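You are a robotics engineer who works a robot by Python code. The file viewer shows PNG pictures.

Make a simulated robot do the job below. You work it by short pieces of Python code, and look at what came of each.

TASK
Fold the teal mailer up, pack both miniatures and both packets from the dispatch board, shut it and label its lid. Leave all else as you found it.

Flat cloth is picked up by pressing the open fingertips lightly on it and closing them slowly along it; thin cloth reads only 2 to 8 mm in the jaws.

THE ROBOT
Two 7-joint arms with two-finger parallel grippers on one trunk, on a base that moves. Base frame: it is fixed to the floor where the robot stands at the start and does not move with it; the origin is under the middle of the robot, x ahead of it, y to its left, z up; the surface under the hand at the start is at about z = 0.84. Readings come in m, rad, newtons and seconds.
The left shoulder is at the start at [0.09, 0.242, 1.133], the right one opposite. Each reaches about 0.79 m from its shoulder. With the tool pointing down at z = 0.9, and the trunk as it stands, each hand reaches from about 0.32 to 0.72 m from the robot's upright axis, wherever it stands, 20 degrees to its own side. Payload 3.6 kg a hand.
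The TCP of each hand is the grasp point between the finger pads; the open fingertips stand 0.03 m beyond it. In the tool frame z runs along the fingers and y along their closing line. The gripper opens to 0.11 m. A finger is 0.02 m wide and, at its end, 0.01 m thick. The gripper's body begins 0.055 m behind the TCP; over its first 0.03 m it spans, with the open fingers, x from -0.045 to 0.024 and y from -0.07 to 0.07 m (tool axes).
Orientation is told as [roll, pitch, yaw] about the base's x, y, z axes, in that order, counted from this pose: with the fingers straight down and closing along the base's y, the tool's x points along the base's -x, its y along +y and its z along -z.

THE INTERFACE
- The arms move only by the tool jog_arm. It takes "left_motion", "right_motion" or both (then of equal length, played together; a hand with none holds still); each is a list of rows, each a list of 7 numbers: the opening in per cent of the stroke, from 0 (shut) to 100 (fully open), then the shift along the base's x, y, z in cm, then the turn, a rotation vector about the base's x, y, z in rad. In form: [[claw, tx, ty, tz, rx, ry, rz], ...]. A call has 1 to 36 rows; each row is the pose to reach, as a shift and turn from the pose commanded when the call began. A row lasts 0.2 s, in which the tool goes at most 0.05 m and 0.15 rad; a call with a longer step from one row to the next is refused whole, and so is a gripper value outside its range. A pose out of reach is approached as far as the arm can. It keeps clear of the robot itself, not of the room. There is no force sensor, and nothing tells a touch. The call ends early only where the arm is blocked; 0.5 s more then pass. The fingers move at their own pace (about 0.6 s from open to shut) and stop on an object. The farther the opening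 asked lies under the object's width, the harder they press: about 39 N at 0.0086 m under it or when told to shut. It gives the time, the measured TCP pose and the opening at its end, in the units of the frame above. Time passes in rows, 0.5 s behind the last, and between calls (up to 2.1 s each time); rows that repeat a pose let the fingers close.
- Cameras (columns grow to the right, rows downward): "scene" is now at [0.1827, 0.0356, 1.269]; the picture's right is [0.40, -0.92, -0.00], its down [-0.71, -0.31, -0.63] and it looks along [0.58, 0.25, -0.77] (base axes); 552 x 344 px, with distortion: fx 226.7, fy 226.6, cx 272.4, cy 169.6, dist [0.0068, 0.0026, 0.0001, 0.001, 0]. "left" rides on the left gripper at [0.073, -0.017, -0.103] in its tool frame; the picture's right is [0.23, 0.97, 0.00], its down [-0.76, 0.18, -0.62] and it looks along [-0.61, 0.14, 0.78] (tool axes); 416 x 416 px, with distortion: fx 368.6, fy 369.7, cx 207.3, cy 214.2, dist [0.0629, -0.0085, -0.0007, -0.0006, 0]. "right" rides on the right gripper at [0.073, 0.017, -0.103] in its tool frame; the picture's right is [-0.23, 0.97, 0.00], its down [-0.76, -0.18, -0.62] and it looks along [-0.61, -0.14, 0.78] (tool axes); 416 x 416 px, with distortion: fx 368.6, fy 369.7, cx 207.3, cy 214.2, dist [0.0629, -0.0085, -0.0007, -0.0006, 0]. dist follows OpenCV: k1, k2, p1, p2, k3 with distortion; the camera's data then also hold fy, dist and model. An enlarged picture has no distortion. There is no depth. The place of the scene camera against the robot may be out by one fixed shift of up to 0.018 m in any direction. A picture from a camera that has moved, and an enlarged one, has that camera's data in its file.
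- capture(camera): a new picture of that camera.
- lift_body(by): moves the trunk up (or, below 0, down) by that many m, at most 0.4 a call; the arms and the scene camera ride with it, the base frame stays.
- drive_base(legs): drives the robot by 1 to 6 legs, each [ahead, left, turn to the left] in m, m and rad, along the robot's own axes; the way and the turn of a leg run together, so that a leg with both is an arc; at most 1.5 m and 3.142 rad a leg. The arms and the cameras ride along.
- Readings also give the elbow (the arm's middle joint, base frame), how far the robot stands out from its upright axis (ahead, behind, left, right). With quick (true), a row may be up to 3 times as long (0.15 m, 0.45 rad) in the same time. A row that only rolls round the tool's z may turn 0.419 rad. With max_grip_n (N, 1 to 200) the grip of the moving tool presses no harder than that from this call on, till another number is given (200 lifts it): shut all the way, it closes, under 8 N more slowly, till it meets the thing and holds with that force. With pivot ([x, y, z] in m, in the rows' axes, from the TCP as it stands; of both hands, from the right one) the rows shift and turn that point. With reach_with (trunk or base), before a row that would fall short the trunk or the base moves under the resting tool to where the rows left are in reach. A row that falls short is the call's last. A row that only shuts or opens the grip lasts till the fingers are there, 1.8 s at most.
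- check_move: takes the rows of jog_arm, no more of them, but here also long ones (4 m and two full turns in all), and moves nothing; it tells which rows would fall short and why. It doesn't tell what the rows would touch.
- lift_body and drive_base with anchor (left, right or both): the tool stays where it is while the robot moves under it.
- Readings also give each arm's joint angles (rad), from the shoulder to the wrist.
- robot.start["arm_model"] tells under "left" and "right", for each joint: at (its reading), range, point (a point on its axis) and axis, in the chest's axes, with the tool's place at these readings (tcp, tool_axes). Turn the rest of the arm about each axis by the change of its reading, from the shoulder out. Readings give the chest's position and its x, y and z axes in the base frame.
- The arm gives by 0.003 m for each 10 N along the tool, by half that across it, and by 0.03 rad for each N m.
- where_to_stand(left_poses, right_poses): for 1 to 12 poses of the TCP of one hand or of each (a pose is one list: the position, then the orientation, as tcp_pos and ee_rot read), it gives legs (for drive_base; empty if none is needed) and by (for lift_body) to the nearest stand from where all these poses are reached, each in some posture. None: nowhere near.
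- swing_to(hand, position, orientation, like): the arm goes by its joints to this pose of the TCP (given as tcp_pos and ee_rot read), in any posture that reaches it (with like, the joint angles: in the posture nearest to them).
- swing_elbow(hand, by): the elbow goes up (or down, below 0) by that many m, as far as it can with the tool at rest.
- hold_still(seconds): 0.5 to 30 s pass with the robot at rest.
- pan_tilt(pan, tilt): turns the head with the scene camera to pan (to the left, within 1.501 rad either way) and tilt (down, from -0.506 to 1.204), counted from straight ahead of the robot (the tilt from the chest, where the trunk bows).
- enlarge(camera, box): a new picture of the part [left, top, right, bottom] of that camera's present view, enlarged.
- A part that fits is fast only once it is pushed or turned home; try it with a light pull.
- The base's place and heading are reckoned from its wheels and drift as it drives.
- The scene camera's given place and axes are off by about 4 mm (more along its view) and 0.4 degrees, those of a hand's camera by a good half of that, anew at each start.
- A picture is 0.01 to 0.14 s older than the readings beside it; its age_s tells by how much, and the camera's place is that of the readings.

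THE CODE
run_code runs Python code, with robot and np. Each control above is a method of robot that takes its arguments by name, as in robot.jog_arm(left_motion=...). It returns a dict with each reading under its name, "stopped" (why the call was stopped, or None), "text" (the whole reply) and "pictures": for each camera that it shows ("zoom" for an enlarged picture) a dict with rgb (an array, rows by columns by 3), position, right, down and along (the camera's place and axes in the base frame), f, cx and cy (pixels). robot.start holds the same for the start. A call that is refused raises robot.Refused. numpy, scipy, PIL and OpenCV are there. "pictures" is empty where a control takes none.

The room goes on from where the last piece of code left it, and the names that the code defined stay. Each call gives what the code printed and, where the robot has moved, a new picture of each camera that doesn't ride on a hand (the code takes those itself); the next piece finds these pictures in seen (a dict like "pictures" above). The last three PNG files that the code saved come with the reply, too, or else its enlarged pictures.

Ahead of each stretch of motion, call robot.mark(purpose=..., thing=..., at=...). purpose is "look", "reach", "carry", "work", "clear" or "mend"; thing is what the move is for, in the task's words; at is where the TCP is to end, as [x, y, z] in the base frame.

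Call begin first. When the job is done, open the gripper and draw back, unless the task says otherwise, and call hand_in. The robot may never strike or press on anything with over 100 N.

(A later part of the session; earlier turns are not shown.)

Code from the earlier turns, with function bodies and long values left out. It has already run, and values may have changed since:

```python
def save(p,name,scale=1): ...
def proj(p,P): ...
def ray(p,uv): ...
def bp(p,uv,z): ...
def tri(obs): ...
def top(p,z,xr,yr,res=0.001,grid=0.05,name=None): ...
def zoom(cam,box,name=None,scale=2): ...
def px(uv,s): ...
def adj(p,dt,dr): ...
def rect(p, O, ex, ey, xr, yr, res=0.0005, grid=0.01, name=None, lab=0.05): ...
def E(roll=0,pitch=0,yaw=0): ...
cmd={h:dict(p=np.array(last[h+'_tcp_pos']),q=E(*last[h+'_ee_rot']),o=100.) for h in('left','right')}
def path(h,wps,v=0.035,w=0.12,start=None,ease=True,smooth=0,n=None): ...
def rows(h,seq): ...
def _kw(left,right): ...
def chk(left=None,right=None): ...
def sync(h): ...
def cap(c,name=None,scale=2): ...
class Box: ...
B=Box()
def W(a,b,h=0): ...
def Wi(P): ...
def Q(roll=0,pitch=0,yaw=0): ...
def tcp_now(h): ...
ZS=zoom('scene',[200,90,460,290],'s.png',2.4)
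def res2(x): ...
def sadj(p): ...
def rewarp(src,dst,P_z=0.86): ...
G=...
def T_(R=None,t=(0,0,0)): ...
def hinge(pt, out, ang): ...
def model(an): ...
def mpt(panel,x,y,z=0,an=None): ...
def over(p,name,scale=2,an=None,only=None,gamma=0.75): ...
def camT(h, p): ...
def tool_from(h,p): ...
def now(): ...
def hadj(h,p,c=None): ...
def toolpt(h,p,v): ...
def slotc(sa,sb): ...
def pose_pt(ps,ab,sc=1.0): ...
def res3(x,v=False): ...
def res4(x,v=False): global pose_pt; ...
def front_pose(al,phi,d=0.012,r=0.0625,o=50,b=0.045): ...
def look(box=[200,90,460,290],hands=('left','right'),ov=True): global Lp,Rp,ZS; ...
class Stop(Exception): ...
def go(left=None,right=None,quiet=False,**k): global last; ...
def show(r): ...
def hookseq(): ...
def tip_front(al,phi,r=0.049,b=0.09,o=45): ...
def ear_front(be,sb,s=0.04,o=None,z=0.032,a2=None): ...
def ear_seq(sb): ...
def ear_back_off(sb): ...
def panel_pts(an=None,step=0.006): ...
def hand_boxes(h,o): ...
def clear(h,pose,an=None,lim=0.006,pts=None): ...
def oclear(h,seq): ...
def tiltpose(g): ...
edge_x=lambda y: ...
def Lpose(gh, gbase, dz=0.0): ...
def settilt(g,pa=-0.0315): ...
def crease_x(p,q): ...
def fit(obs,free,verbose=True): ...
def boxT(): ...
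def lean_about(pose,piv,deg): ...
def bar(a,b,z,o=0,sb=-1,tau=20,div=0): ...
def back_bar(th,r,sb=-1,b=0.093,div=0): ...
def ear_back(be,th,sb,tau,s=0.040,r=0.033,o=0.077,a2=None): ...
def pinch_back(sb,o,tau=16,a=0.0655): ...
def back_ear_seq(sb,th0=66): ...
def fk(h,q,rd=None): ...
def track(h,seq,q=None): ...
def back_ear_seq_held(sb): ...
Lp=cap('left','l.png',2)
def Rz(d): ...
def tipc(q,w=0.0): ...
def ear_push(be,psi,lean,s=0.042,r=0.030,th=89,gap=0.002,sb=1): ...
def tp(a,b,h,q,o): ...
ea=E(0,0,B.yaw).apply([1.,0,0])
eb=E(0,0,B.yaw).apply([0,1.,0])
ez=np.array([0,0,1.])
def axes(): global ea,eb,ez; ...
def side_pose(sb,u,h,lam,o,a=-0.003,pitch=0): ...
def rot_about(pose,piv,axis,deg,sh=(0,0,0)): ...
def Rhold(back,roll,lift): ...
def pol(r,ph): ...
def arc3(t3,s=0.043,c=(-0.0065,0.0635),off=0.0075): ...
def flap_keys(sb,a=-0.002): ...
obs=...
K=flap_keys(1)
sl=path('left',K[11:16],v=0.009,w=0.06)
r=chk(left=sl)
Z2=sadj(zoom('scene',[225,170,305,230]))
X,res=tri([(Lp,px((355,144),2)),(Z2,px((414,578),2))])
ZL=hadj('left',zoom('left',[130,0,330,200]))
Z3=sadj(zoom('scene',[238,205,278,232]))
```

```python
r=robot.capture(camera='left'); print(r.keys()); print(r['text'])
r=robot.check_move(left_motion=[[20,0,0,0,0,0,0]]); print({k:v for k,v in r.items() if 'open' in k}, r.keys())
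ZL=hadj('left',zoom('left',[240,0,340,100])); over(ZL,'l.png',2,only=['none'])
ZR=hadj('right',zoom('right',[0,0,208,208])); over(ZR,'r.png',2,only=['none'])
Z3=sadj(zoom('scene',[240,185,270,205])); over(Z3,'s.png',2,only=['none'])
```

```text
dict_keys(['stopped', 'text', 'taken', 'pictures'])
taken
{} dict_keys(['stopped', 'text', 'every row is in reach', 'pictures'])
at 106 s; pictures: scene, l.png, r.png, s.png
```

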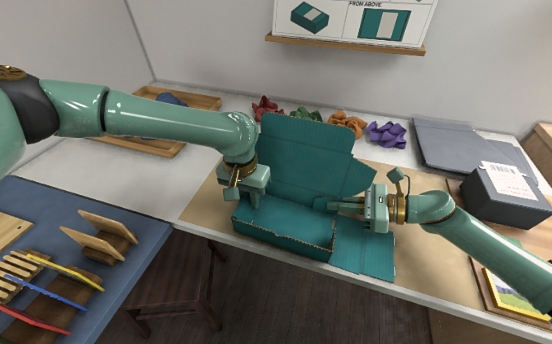

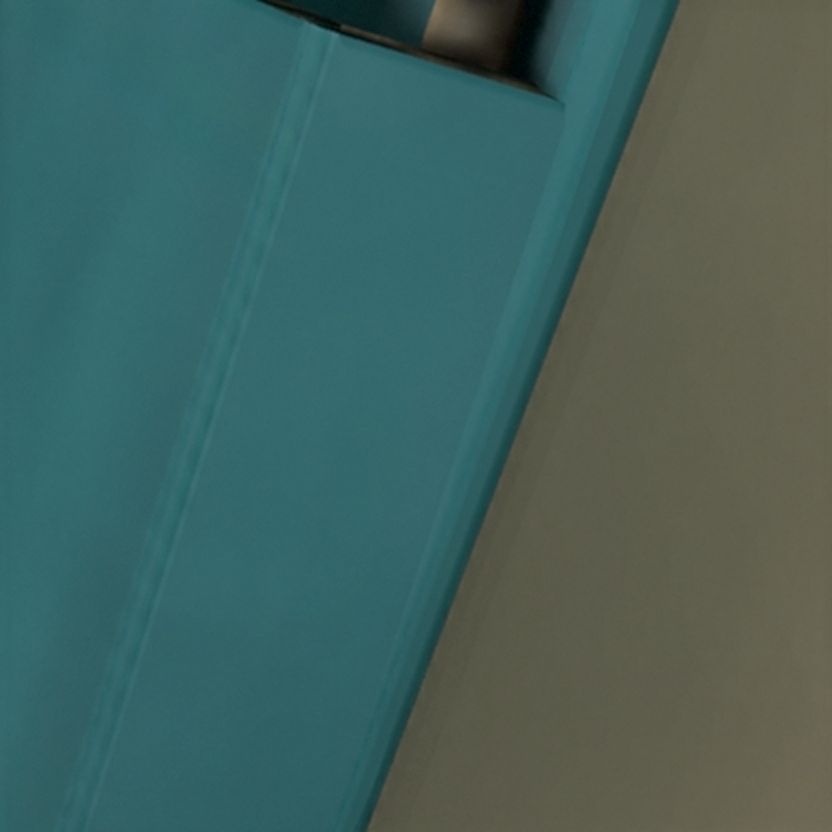

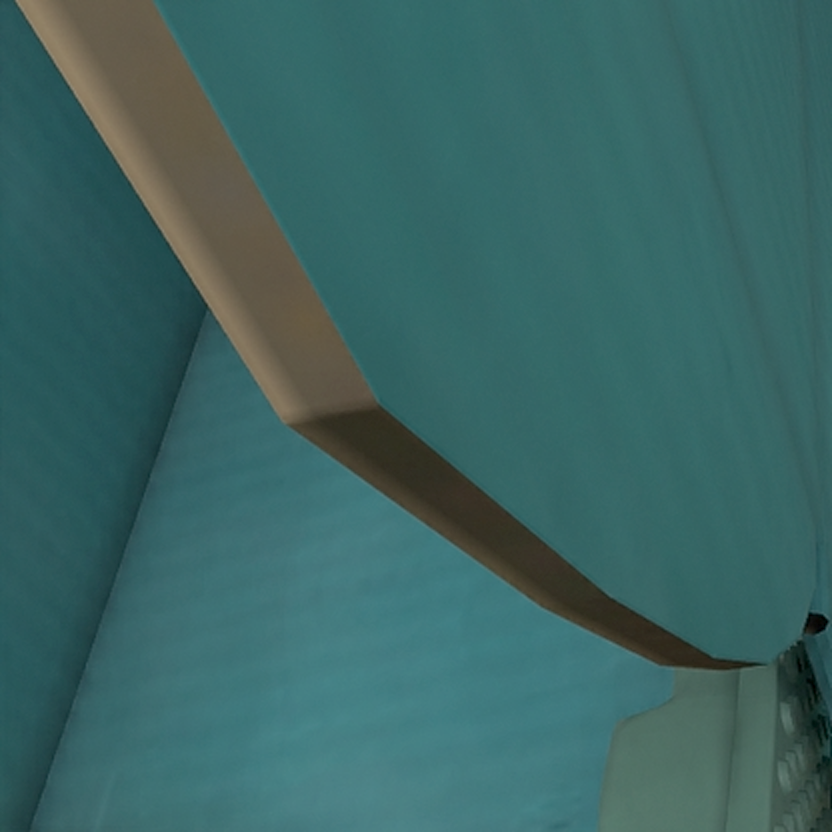

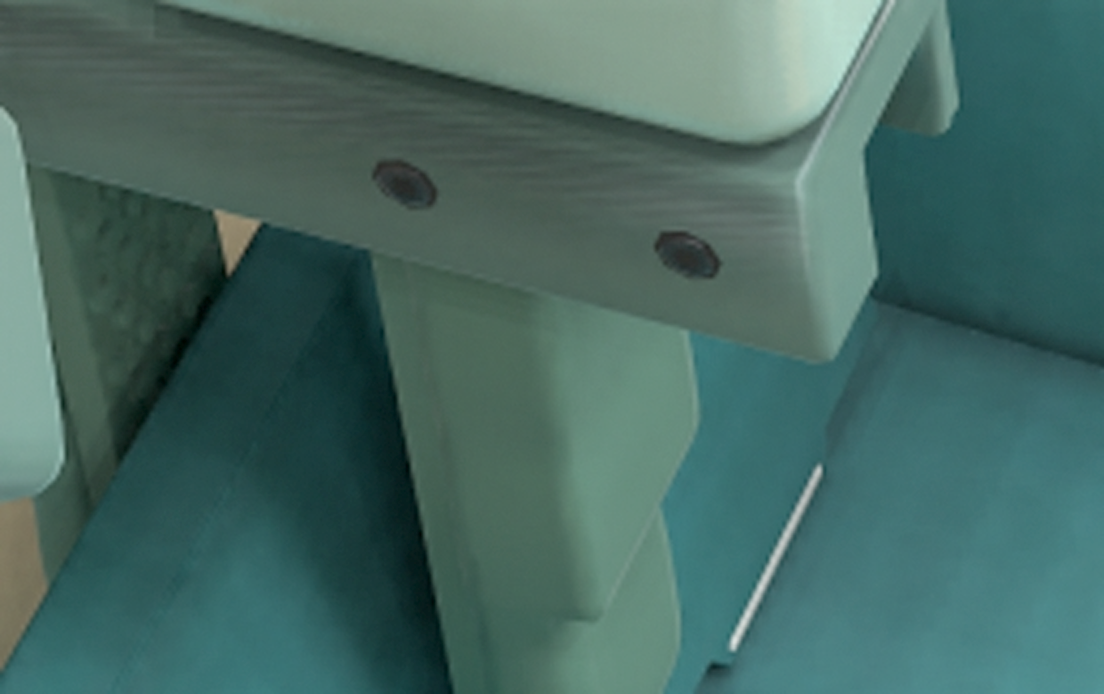

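```python
def dbl(sb,o,h,lam,uo=0.0022,a=-0.002,oc=None):
    """outer pad's tip corner at u=uo, height h; gap o; commanded gap oc"""
    q=Q(roll=-sb*lam); t=q.apply([0,0,-1.]); yo=sb*q.apply([0,1.,0])
    P=W(a,sb*(G['Bs']+uo),h); return (P-o/2*yo-0.03*t,q,(o if oc is None else oc)/0.0011)
pc=cmd['left']['p']; qc=cmd['left']['q']; print(Wi(pc+0.03*qc.apply([0,0,-1.])+0.012*qc.apply([0,1.,0])))
sl=[dbl(1,0.024,0.0215,3.5,0.0035,oc=0.022),dbl(1,0.021,0.0235,5,0.003,oc=0.0185),dbl(1,0.0175,0.0245,5.5,0.0025,oc=0.015),dbl(1,0.014,0.025,3.5,0.002,oc=0.0115),dbl(1,0.011,0.025,0.5,0.002,oc=0.008),dbl(1,0.011,0.025,0,0.002,oc=0.008)]
robot.mark(purpose='work',thing='left inner wall of the teal mailer (press it out against the ears)',at=sl[-1][0].tolist())
go(left=sl,max_grip_n=25); B.an.update(ol=90,sl=90,il=90)
look([170,90,430,290]); now()
Z2=sadj(zoom('scene',[225,170,305,230])); over(Z2,'r.png',2,only=['none'])
```

```text
[-0.002   0.1156  0.0174]
left [0.4733 0.1699 0.8996] rot [-0.9 -0.1 -6.1] open 0.0183 | err mm [-1.3 -0.5  1.4] deg [-0.9  0.   0.1] J [ 1.7   0.64 -1.92  1.76  1.91 -1.43  1.44]
right [ 0.5175 -0.0518  0.8845] rot [ -10.9   74.4 -104.9] open 0.006 | err mm [-2.3  1.9  0. ] deg [ 0.6 -0.1  0. ] J [ 0.9   0.56 -1.12  1.3  -1.07  0.98 -1.81]
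t 107.7 stopped None base [0.0005, -0.0006, 0.002] chest [0.0484, -0.0004, 1.2043]
elbows [0.3339, 0.4062, 1.1908] [0.2705, -0.383, 1.0089]
left [0.4742 0.1691 0.8989] err mm [-0.4 -1.3  0.7] deg [-0.8  0.1  0.2]
right [ 0.5176 -0.0523  0.8849] err mm [-2.2  1.4  0.5] deg [ 0.6 -0.   0.1]
at 108 s; pictures: scene, s.png, l.png, r.png
```

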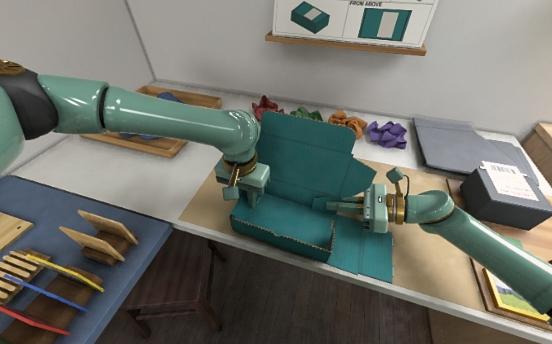

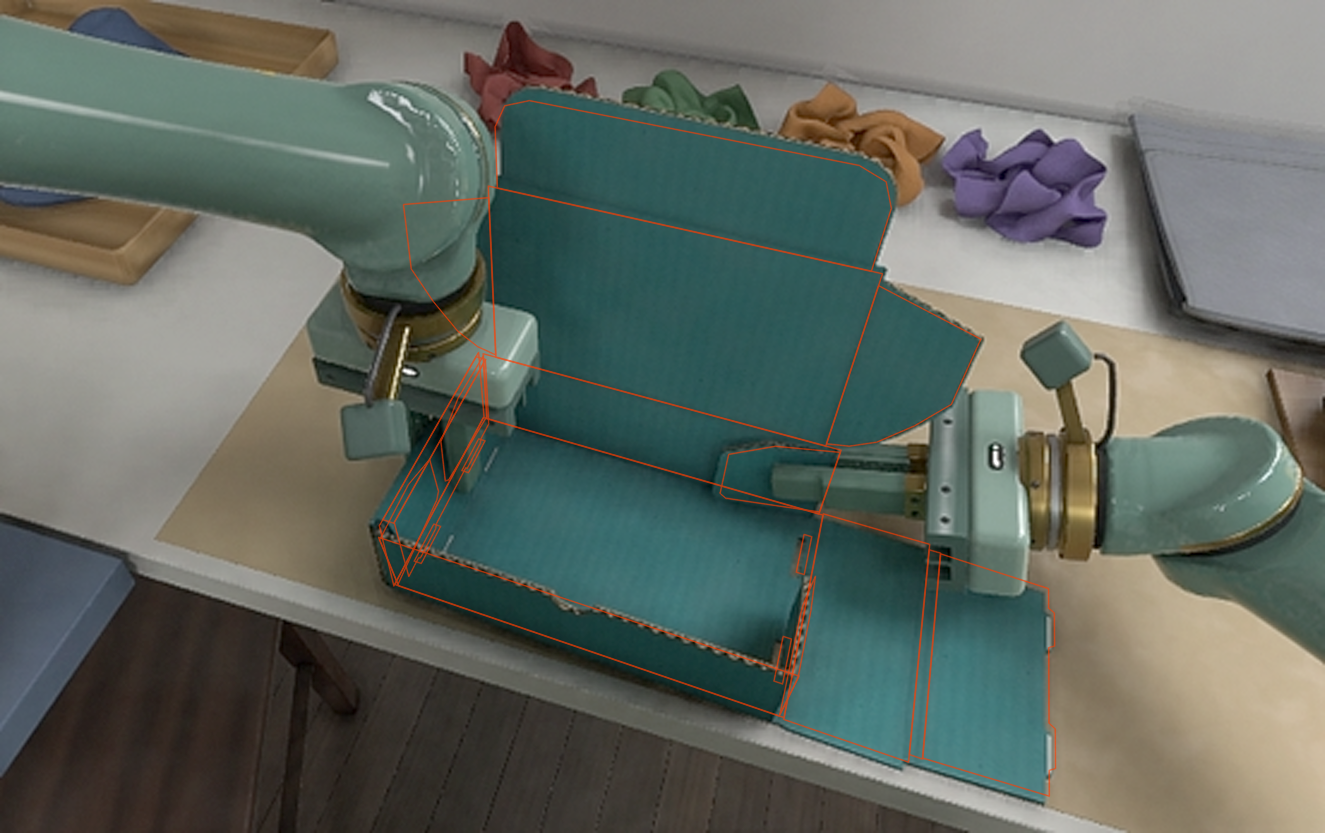

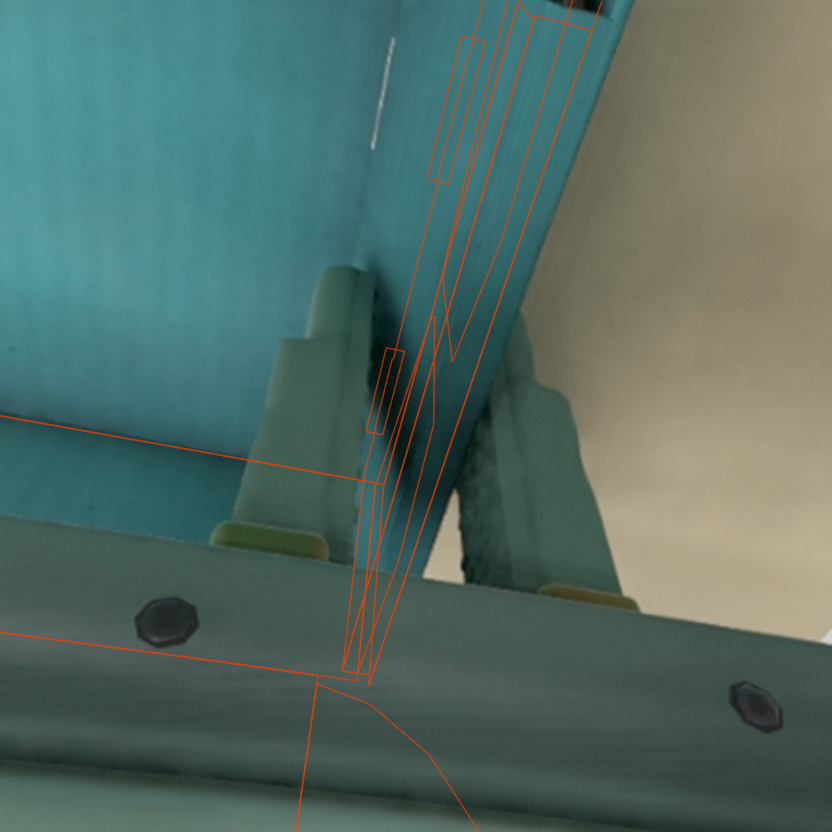

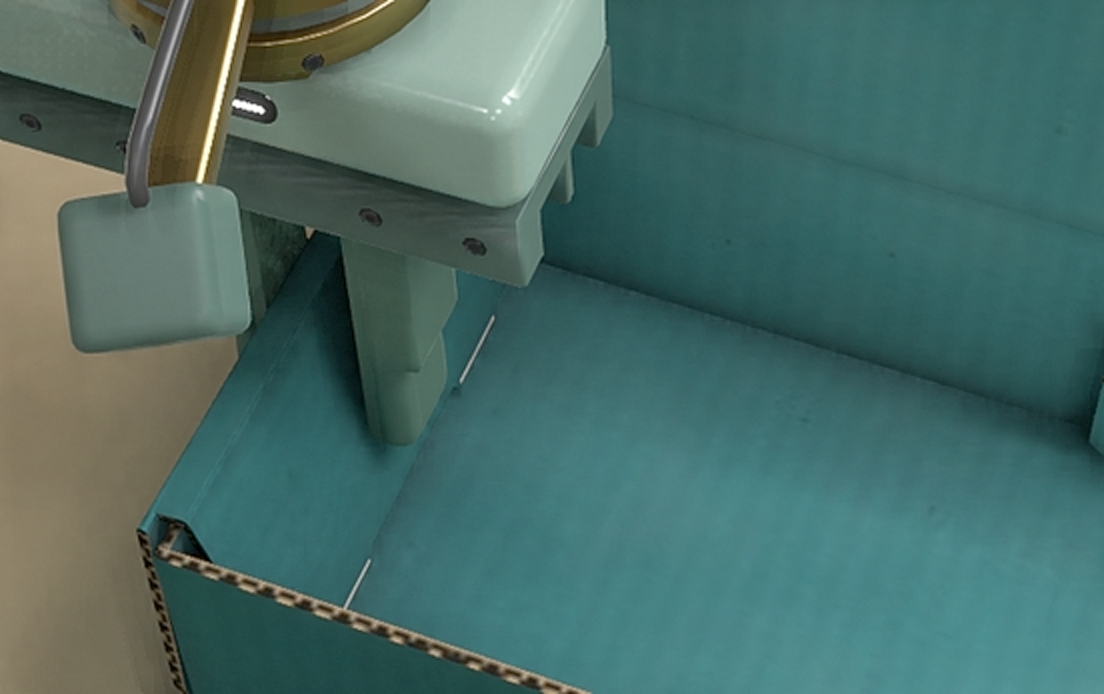

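```python
Lp2=hadj('left',cap('left')); print(np.abs(Lp2['rgb'].astype(int)-Lp['rgb']).mean()); over(Lp2,'l.png',only=['none'])
X,res=tri([(Lp,px((373,148),2)),(Z2,px((370,561),2))]); print('tab',Wi(X),res)
X,res=tri([(Lp,px((610,18),2)),(Z2,px((160,515),2))]); print('strip corner',Wi(X),res)
p,q=tool_from('left',cap('left')); t=q.apply([0,0,-1.]); y=q.apply([0,1.,0])
print(Wi(p+0.03*t-0.009*y)-[0,G['Bs'],0],Wi(p+0.03*t+0.009*y)-[0,G['Bs'],0])
print(np.round(Wi(bp(Z2,[px((160,552),2)],B.z+0.062)[0]),4))
```

```text
1.5962193355522682
tab [-0.0267  0.0929  0.0042] [array([ 1., -1.]), array([ 0.9, -0.9])]
strip corner [-0.0653  0.1148  0.0655] [array([ 1.6, -0.2]), array([ 0.8, -0. ])]
[-0.0023 -0.0143  0.0258] [-0.0023  0.0037  0.0255]
[-0.0709  0.1128  0.062 ]
at 108 s; pictures: l.png
```

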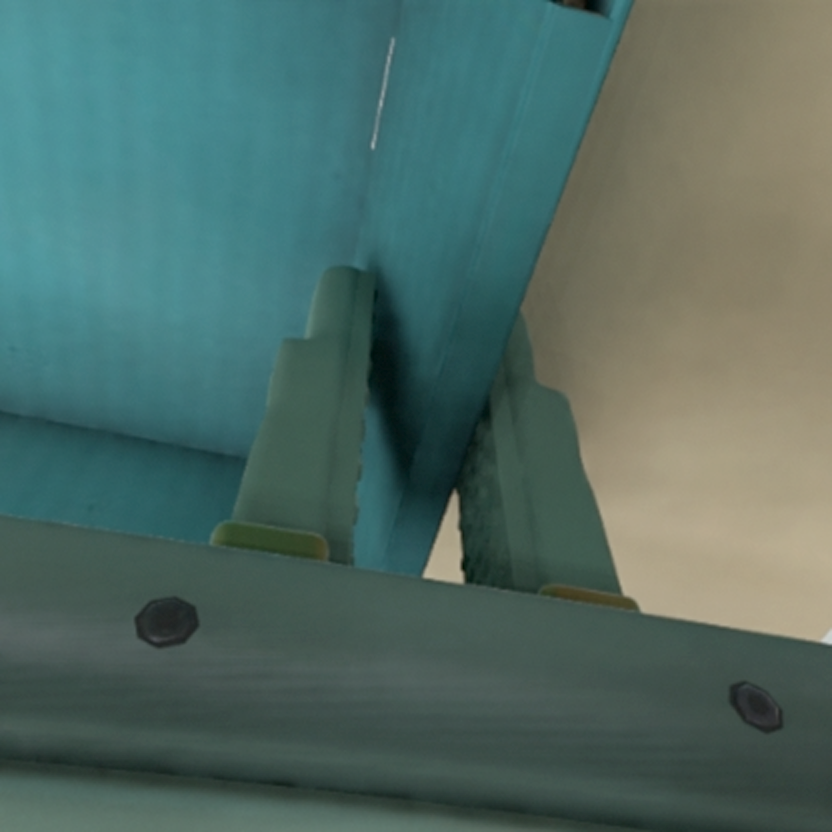

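```python
B.c=B.c+0.001*eb[:2]
def dtop(sb,o,lam,d=0.036,uo=0.0022,ht=0.0635,a=-0.002,oc=None):
    """outer pad touches the wall's top edge d above its tip"""
    q=Q(roll=-sb*lam); t=q.apply([0,0,-1.]); yo=sb*q.apply([0,1.,0])
    P=W(a,sb*(G['Bs']+uo),ht); return (P+d*t-o/2*yo-0.03*t,q,(o if oc is None else oc)/0.0011)
s1=[dtop(1,0.023,-2,uo=0.003),dtop(1,0.0265,-7,uo=0.003),dtop(1,0.0265,-7.5,uo=0.0025)]
s2=[dtop(1,0.0225,-6.5),dtop(1,0.019,-5),dtop(1,0.0155,-3.2),dtop(1,0.0125,-1.5,oc=0.012),dtop(1,0.0105,0,oc=0.0085),dtop(1,0.0105,0,oc=0.0085)]
for p in s1+s2:
    t=p[1].apply([0,0,-1.]); y=p[1].apply([0,1.,0]); print(np.round(Wi(p[0]+0.03*t-p[2]*0.00055*y)-[0,G['Bs'],0],4))
robot.mark(purpose='mend',thing='left inner wall of the teal mailer (tabs stuck short of the slots)',at=s2[-1][0].tolist())
go(left=s1+s2,max_grip_n=200)
look([170,90,430,290]); now()
Z2=sadj(zoom('scene',[225,170,305,230])); over(Z2,'r.png',2,only=['none'])
```

```text
[-0.002  -0.0187  0.0267]
[-0.002  -0.0189  0.0245]
[-0.002  -0.0191  0.0243]
[-0.002  -0.0161  0.0252]
[-0.002  -0.0136  0.026 ]
[-0.002  -0.0113  0.0267]
[-0.002  -0.0091  0.0272]
[-0.002  -0.0073  0.0275]
[-0.002  -0.0073  0.0275]
left [0.4749 0.1725 0.9009] rot [ 0.1  0.1 -6.2] open 0.0096 | err mm [0.2 0.7 0.2] deg [ 0.1  0.1 -0.1] J [ 1.7   0.64 -1.93  1.76  1.92 -1.45  1.45]
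right [ 0.5183 -0.0532  0.8859] rot [ -10.8   74.1 -104.9] open 0.006 | err mm [-1.5  0.5  1.4] deg [ 0.2 -0.1 -0.1] J [ 0.9   0.56 -1.12  1.3  -1.08  0.98 -1.8 ]
t 109.5 stopped None base [0.0005, -0.0006, 0.002] chest [0.0485, -0.0004, 1.2043]
elbows [0.3337, 0.4054, 1.1915] [0.27, -0.3837, 1.0132]
left [0.4746 0.1734 0.9014] err mm [-0.1  1.6  0.7] deg [0.2 0.2 0. ]
right [ 0.519  -0.0537  0.8863] err mm [-0.7 -0.   1.9] deg [ 0.3 -0.  -0.1]
at 110 s; pictures: scene, s.png, l.png, r.png
```

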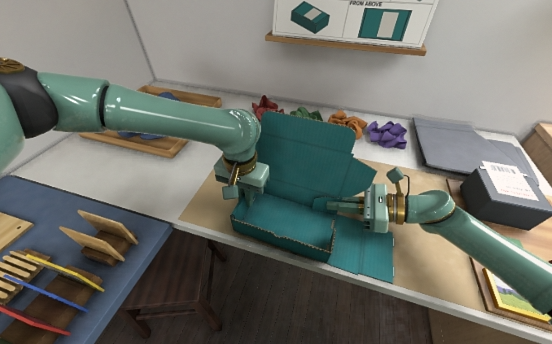

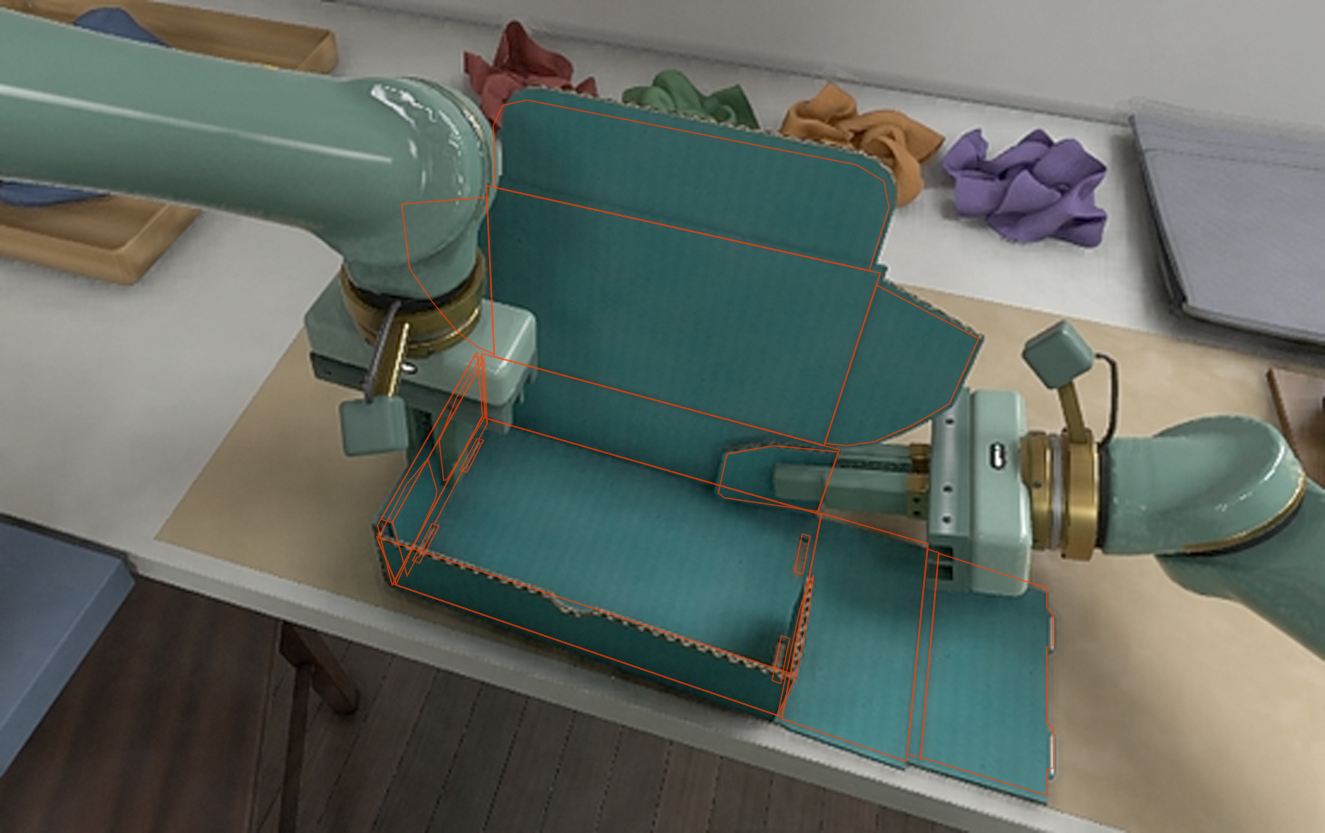

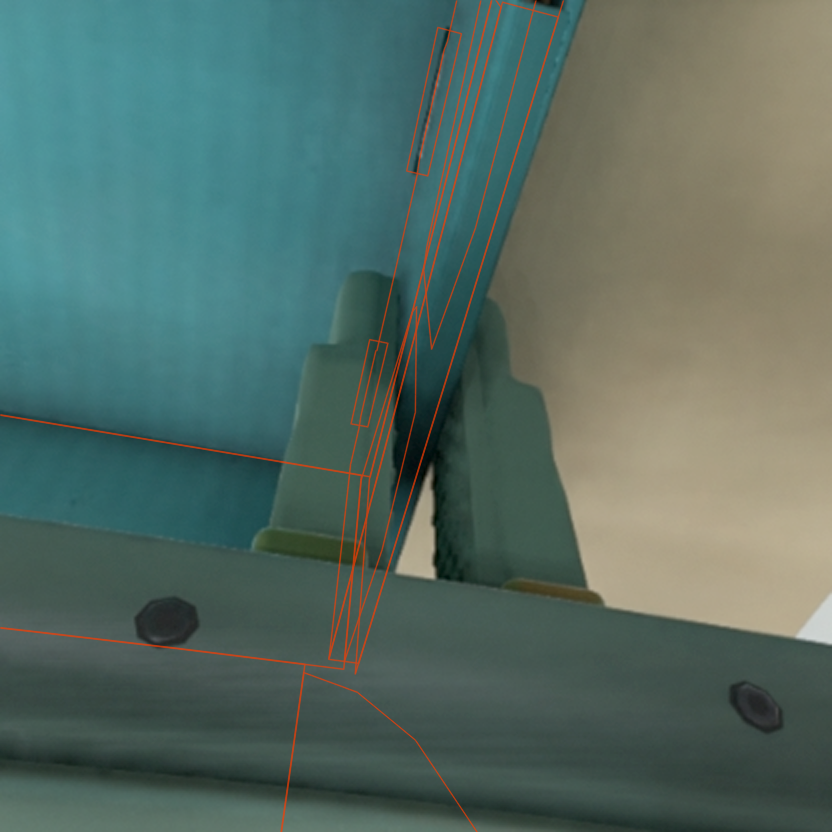

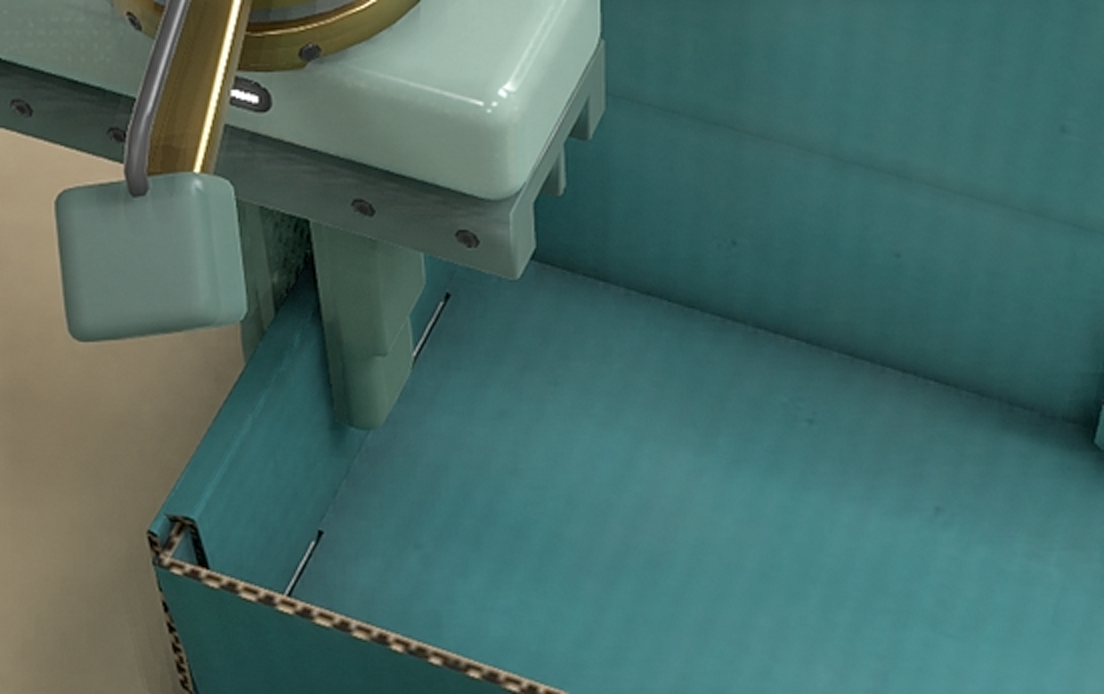

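```python
ZL=hadj('left',zoom('left',[180,0,290,110])); over(ZL,'l.png',2,only=['none'])
Z3=sadj(zoom('scene',[232,200,272,228])); over(Z3,'s.png',2,only=['none'])
ZR=hadj('right',zoom('right',[0,0,208,208])); over(ZR,'r.png',2,only=['none'])
```

```text
at 110 s; pictures: l.png, s.png, r.png
```

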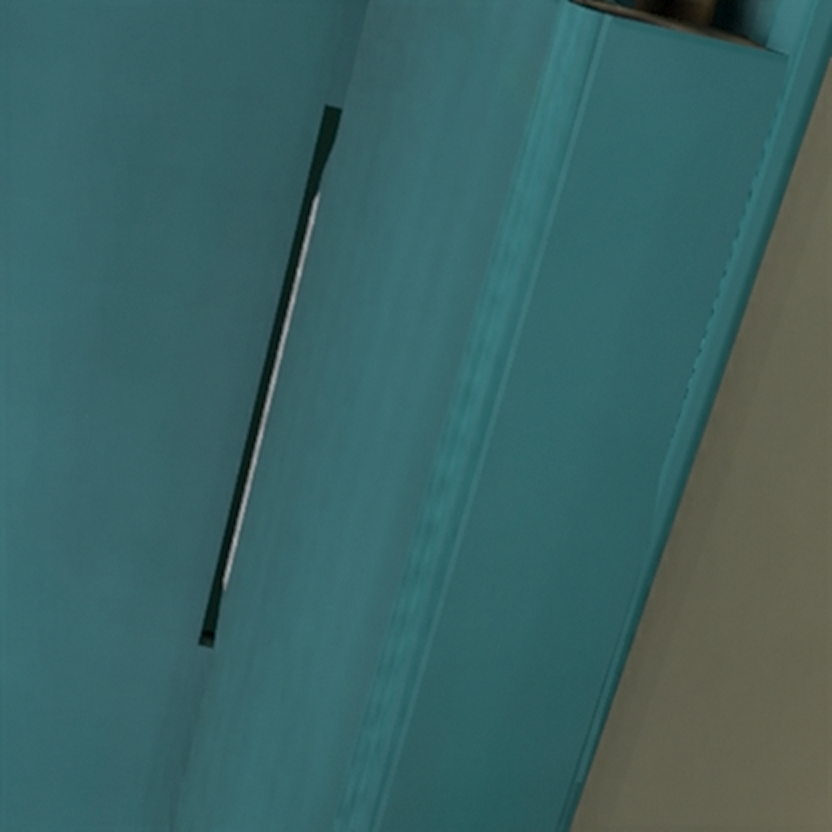

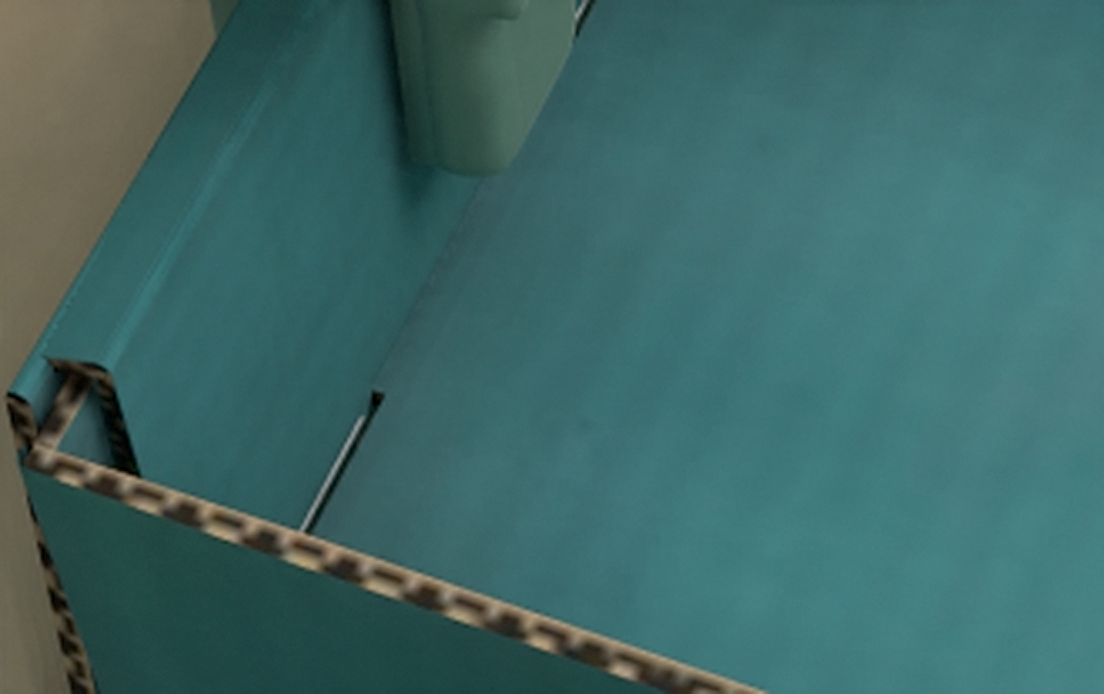

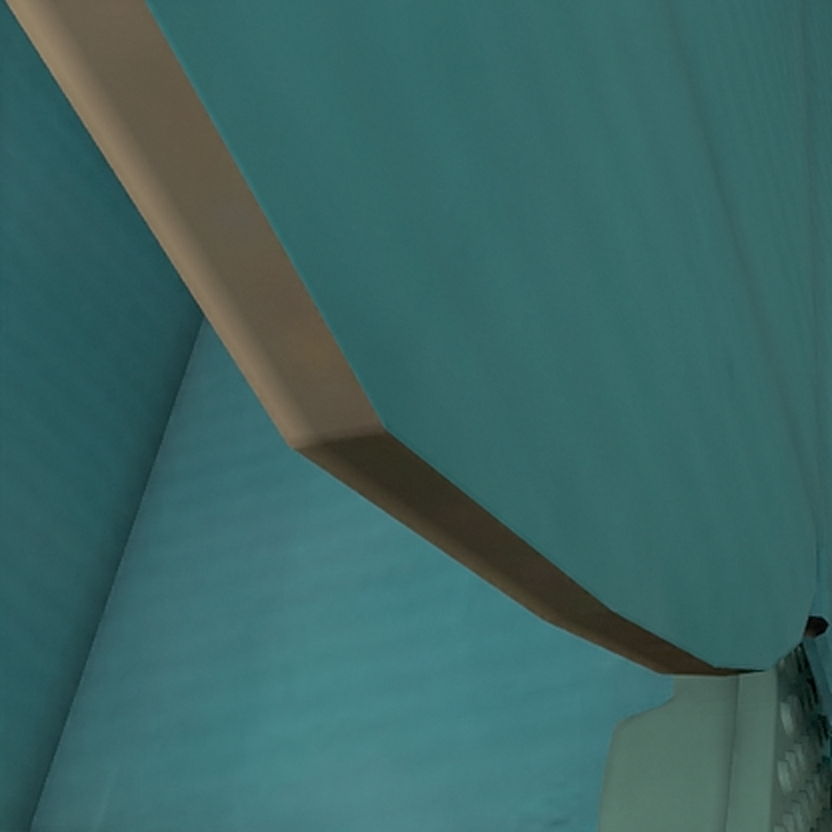

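```python
pL=cmd['left']['p'].copy(); qL=cmd['left']['q']
sl=[(pL-d*ez,qL,0.0074/0.0011) for d in(0.001,0.002,0.004,0.007,0.010,0.013,0.013)]
robot.mark(purpose='work',thing='left wall of the teal mailer (press it down so the tabs click)',at=sl[-1][0].tolist())
go(left=sl); now()
ZL=hadj('left',zoom('left',[180,0,290,110])); over(ZL,'l.png',2,only=['none'])
Z3=sadj(zoom('scene',[232,200,272,228])); over(Z3,'s.png',2,only=['none'])
Z2=sadj(zoom('scene',[225,170,305,230])); over(Z2,'r.png',2,only=['none'])
```

```text
left [0.4757 0.1733 0.8982] rot [ 0.3  0.  -6.2] open 0.0088 | err mm [ 1.   1.5 10.5] deg [ 0.3 -0.  -0.1] J [ 1.69  0.63 -1.93  1.75  1.91 -1.44  1.44]
right [ 0.5181 -0.0538  0.8852] rot [  -9.7   73.9 -104.2] open 0.006 | err mm [-1.7 -0.1  0.7] deg [-0.  -0.3 -0.4] J [ 0.9   0.56 -1.12  1.3  -1.08  0.97 -1.8 ]
t 111.1 stopped None base [0.0005, -0.0006, 0.002] chest [0.0453, -0.0, 1.2056]
elbows [0.3358, 0.4034, 1.1901] [0.27, -0.3837, 1.0132]
left [0.4758 0.1725 0.8976] err mm [1.1 0.6 9.9] deg [ 0.2  0.1 -0.1]
right [ 0.5178 -0.0529  0.8851] err mm [-2.   0.8  0.7] deg [ 0.2 -0.3 -0.2]
at 111 s; pictures: scene, l.png, s.png, r.png
```

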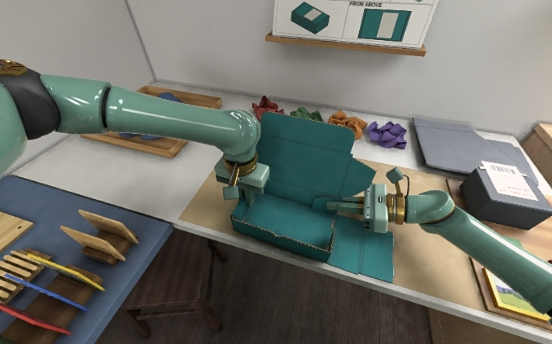

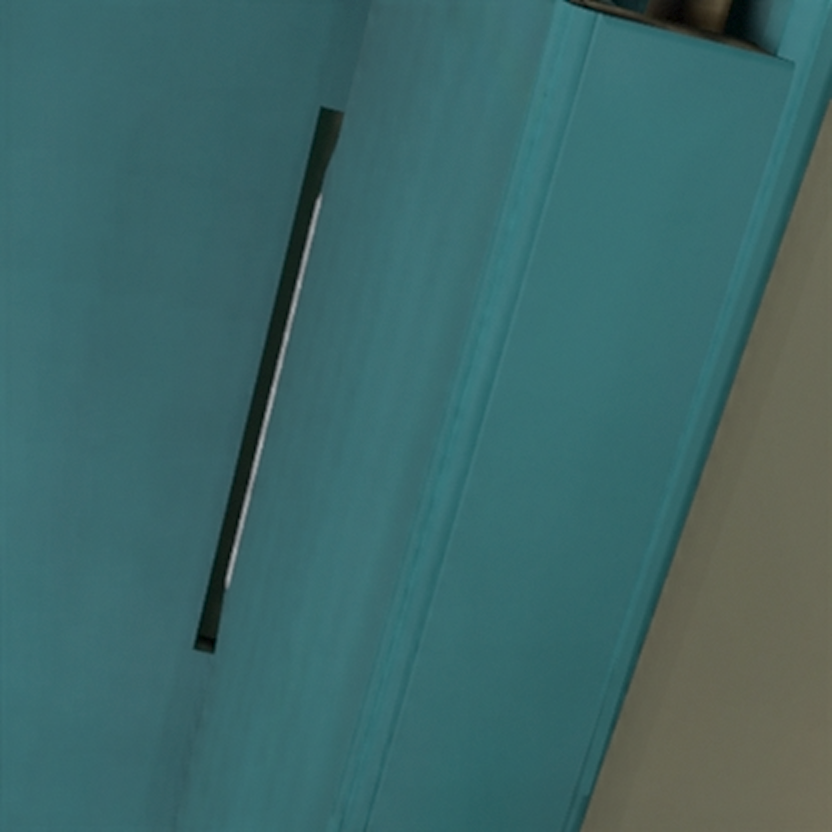

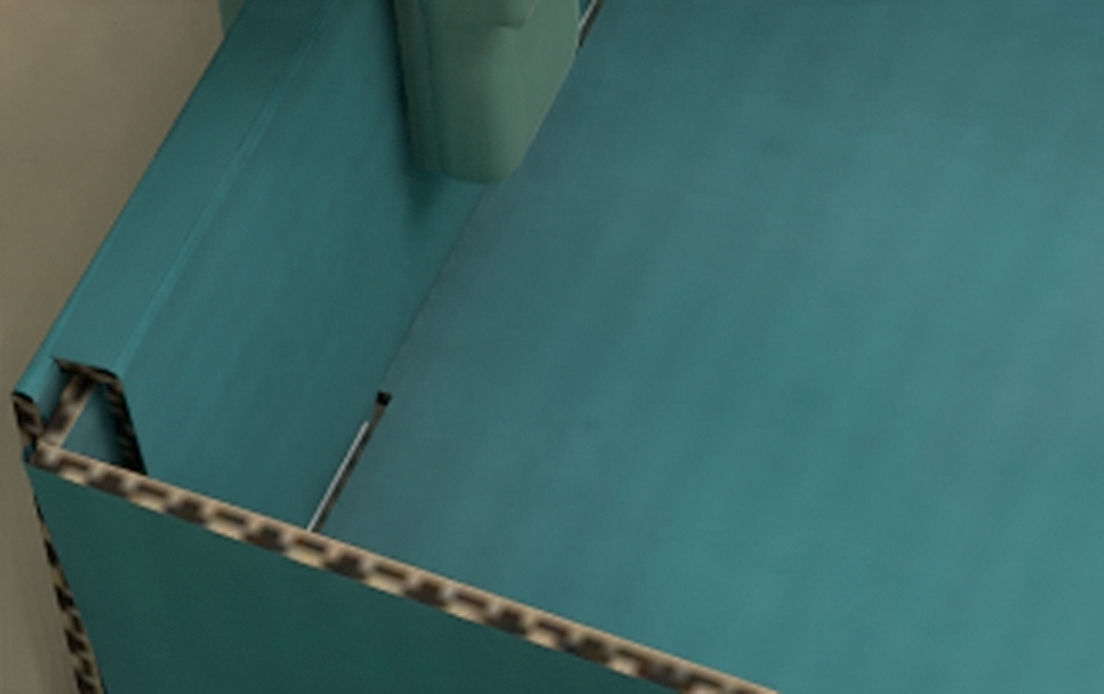

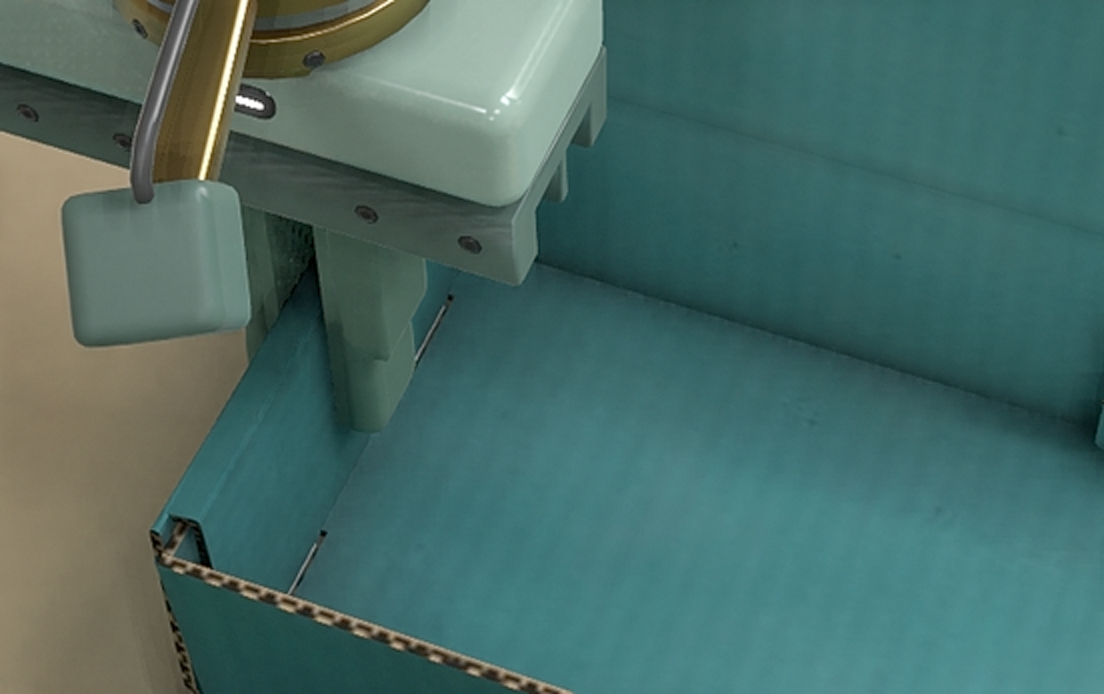

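```python
B.c=np.array([0.4649,0.0625]); axes(); B.an.update(b=87,f=84,ol=90,sl=90,il=90,bl=89)
pr=cmd['right']['p']; qr=cmd['right']['q']; print(Wi(pr+0.03*qr.apply([0,0,-1.])))
rel=[ear_back(be,86,-1,tau,s=s_,a2=a2) for be,tau,s_,a2 in((156,16,0.034,0.076),(144,16,0.035,0.081),(130,17,0.037,0.085),(114,18,0.039,0.088),(96,20,0.040,0.088),(80,23,0.040,0.088))]
for p in rel: print(np.round(Wi(p[0]+0.03*p[1].apply([0,0,-1.])),3),round(p[2]))
oo=rel[-1][2]
wp=rel+[tp(0.045,-0.165,0.045,Q(roll=60,yaw=-88),oo),tp(0.02,-0.215,0.058,Q(roll=50,pitch=-3,yaw=-55),20),tp(0.002,-0.25,0.058,Q(roll=45,pitch=-6,yaw=-20),0),side_pose(-1,0.150,0.045,45,0,pitch=-6),side_pose(-1,0.148,0.019,46,0,pitch=-6)]
sr=path('right',wp,v=0.03,w=0.125,smooth=0.3); n=len(sr); print(n)
tr=track('right',sr)
for (q,pts),p in list(zip(tr,sr))[::2]+[(tr[-1],sr[-1])]: print(np.round(Wi(p[0]+0.03*p[1].apply([0,0,-1.])),3),round(p[2]),np.round(q,2),np.round(pts[3],3),clear('right',p,{**B.an,'br':88,'b':82},lim=0.006))
L0=(np.array([0.4753,0.1728,0.8975]),qL,cmd['left']['o'])
def Lhold(roll,dz=0): return rot_about(L0,W(0,0.1148,-0.0017),ea,-roll,(0,0,dz))
sl=[Lhold(0,-0.006)]+[Lhold(0,-0.003)]*(n-8)+path('left',[Lhold(6.5,0)],start=Lhold(0,-0.003),n=7)
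print(oclear('right',sr)); r=chk(left=sl,right=sr)
```

```text
[ 0.0656 -0.0808  0.0331]
[ 0.064 -0.081  0.034] 21
[ 0.063 -0.084  0.035] 32
[ 0.061 -0.09   0.035] 43
[ 0.06  -0.099  0.036] 52
[ 0.059 -0.112  0.036] 53
[ 0.063 -0.124  0.036] 45
20
[ 0.065 -0.081  0.034] 14 [ 0.89  0.56 -1.11  1.31 -1.08  0.94 -1.81] [ 0.265 -0.386  1.011] {'f+:b': -1, 'f+:br': 5, 'f-:br': 5, 'F+:b': -1, 'F+:br': -1, 'F-:br': -7}
[ 0.061 -0.121  0.036] 47 [ 0.93  0.7  -1.16  1.44 -1.15  0.91 -1.69] [ 0.257 -0.422  1.034] {'f-:br': 5}
[ 0.043 -0.168  0.046] 44 [ 1.    0.87 -1.23  1.62 -1.26  0.9  -1.58] [ 0.241 -0.462  1.068] {}
[ 0.034 -0.187  0.051] 34 [ 1.03  0.93 -1.25  1.7  -1.34  0.91 -1.72] [ 0.233 -0.476  1.081] {}
[ 0.025 -0.205  0.055] 25 [ 1.05  1.   -1.26  1.78 -1.42  0.91 -1.86] [ 0.222 -0.49   1.094] {}
[ 0.017 -0.221  0.058] 17 [ 1.06  1.06 -1.27  1.85 -1.48  0.91 -2.03] [ 0.211 -0.501  1.105] {}
[ 0.01  -0.234  0.058] 9 [ 1.06  1.11 -1.27  1.89 -1.52  0.91 -2.23] [ 0.202 -0.508  1.111] {}
[ 0.004 -0.247  0.058] 2 [ 1.06  1.15 -1.28  1.94 -1.55  0.9  -2.43] [ 0.192 -0.515  1.118] {}
[-0.    -0.256  0.048] 0 [ 1.03  1.17 -1.28  1.94 -1.54  0.88 -2.7 ] [ 0.185 -0.519  1.119] {}
[-0.002 -0.262  0.024] 0 [ 0.97  1.16 -1.29  1.89 -1.5   0.84 -2.95] [ 0.182 -0.517  1.11 ] {}
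[-0.002 -0.261  0.012] 0 [ 0.95  1.15 -1.29  1.86 -1.48  0.82 -2.98] [ 0.183 -0.515  1.104] {'f-:table': 5}
{'dispenser': 0.046, 'stand': 0.416, 'tray': 0.466, 'zmin': 0.847}
every row is in reach
at 111 s; pictures: scene
```

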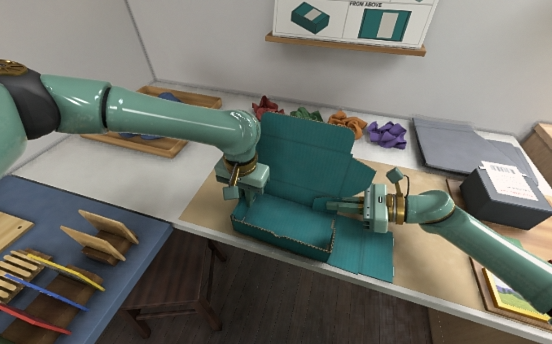

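```python
def ipad(sb,u,h,lam,o,a=-0.002):
    q=Q(roll=-sb*lam); t=q.apply([0,0,-1.]); yo=sb*q.apply([0,1.,0])
    return (W(a,sb*(G['Bs']+u),h)+o/2*yo-0.03*t,q,o/0.0011)
def flap2(sb):
    K=flap_keys(sb)[:11]
    K[7]=side_pose(sb,*pol(0.106,101),28,0.048,-0.002,-1); K[8]=side_pose(sb,*arc3(150,s=0.041,c=(-0.004,0.067)),25,0.060,-0.002)
    K+=[ipad(sb,-0.046,0.0535,13,0.055),ipad(sb,-0.0425,0.0445,7,0.048),ipad(sb,-0.0365,0.036,0.5,0.0405),ipad(sb,-0.0295,0.030,-5,0.0355),ipad(sb,-0.0233,0.0266,-7.5,0.031),dtop(sb,0.0265,-7.5,uo=0.0025,d=0.0355)]
    K+=[dtop(sb,0.0225,-6.5),dtop(sb,0.019,-5),dtop(sb,0.0155,-3.2),dtop(sb,0.0125,-1.5,oc=0.012),dtop(sb,0.0105,0,oc=0.0085),dtop(sb,0.0105,0,oc=0.0085)]
    return K
KR=flap2(-1)
opn=[(pr,qr,12)]
sr=opn+rel+path('right',wp[6:],start=rel[-1],v=0.03,w=0.125,smooth=0.3); n=len(sr)
tr=track('right',sr+KR)
for (q,pts) in tr[n-1::2]: print(np.round(q,2),np.round(pts[3],3))
r=chk(right=sr[::2]+KR); print(n,oclear('right',KR))
```

```text
[ 0.95  1.15 -1.29  1.86 -1.48  0.82 -2.98] [ 0.183 -0.515  1.104]
[ 0.98  1.09 -1.31  1.88 -1.56  0.8  -2.87] [ 0.196 -0.506  1.097]
[ 1.1   1.06 -1.32  1.97 -1.68  0.88 -2.65] [ 0.214 -0.501  1.109]
[ 1.28  0.89 -1.37  2.01 -1.91  1.07 -2.33] [ 0.266 -0.466  1.118]
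[ 1.41  0.69 -1.47  1.93 -2.07  1.28 -2.19] [ 0.314 -0.417  1.131]
[ 1.45  0.56 -1.55  1.84 -2.13  1.37 -2.15] [ 0.336 -0.383  1.134]
[ 1.5   0.45 -1.63  1.76 -2.17  1.47 -2.14] [ 0.352 -0.35   1.142]
[ 1.58  0.3  -1.74  1.64 -2.2   1.63 -2.15] [ 0.368 -0.305  1.16 ]
[ 1.61  0.21 -1.82  1.57 -2.2   1.72 -2.18] [ 0.374 -0.28   1.168]
[ 1.6   0.23 -1.81  1.59 -2.2   1.71 -2.17] [ 0.373 -0.286  1.166]
[ 1.59  0.28 -1.79  1.63 -2.21  1.66 -2.16] [ 0.369 -0.302  1.162]
[ 1.57  0.33 -1.76  1.66 -2.21  1.62 -2.15] [ 0.366 -0.315  1.157]
every row is in reach
24 {'dispenser': 0.115, 'stand': 0.331, 'tray': 0.42, 'zmin': 0.843}
at 111 s; pictures: scene
```

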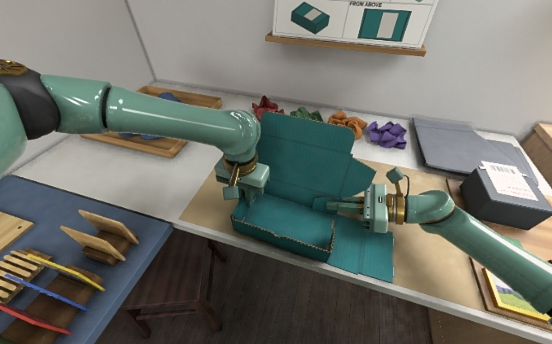

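```python
sl=[Lhold(0,-0.005)]+[Lhold(0,-0.002)]*(n-8)+path('left',[Lhold(6.5,0)],start=Lhold(0,-0.002),n=7)
r=chk(left=sl,right=sr); assert r['every row is in reach']
robot.mark(purpose='reach',thing='right side wall of the teal mailer',at=sr[-1][0].tolist())
go(left=sl,right=sr); B.an.update(br=88,b=82,roll=-4.5,dz=9)
look([200,100,460,300]); now()
```

```text
every row is in reach
Traceback (most recent call last):
  File "code104", line 3, in <module>
    r=chk(left=sl,right=sr); assert r['every row is in reach']
                                    ~^^^^^^^^^^^^^^^^^^^^^^^^^
AssertionError
at 111 s; pictures: scene
```

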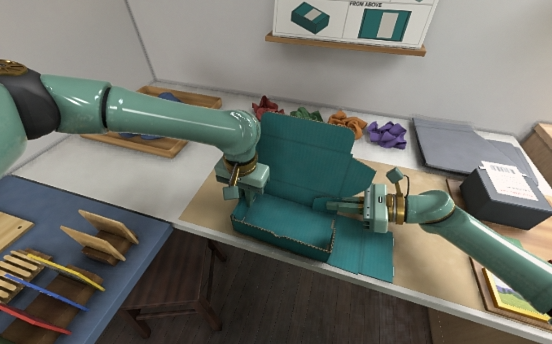

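```python
def ok(left=None,right=None):
    r=chk(left=left,right=right); assert 'every row is in reach' in r['text']
robot.mark(purpose='reach',thing='right side wall of the teal mailer',at=sr[-1][0].tolist())
go(left=sl,right=sr); B.an.update(br=88,b=82,roll=-4.5,dz=9)
look([200,100,460,300]); now()
```

```text
left [0.4755 0.1792 0.8984] rot [-6.1  0.  -6.1] open 0.0087 | err mm [-0.5  0.1  0.8] deg [ 0.4 -0.   0. ] J [ 1.66  0.71 -1.88  1.76  1.92 -1.37  1.33]
right [ 0.4282 -0.218   0.875 ] rot [46.  -6.2 -5.8] open 0.0 | err mm [-2.1 -0.3 -0.9] deg [-0.1 -0.2  0.3] J [ 0.95  1.16 -1.29  1.88 -1.48  0.81 -2.98]
t 116.4 stopped None base [0.0005, -0.0006, 0.002] chest [0.0499, 0.0, 1.205]
elbows [0.3233, 0.4252, 1.1829] [0.181, -0.518, 1.1041]
left [0.4758 0.1799 0.8966] err mm [-0.2  0.7 -1. ] deg [0.4 0.1 0.1]
right [ 0.4297 -0.2195  0.8739] err mm [-0.6 -1.9 -2. ] deg [-0.2 -0.2  0.2]
at 116 s; pictures: scene, s.png, l.png, r.png
```

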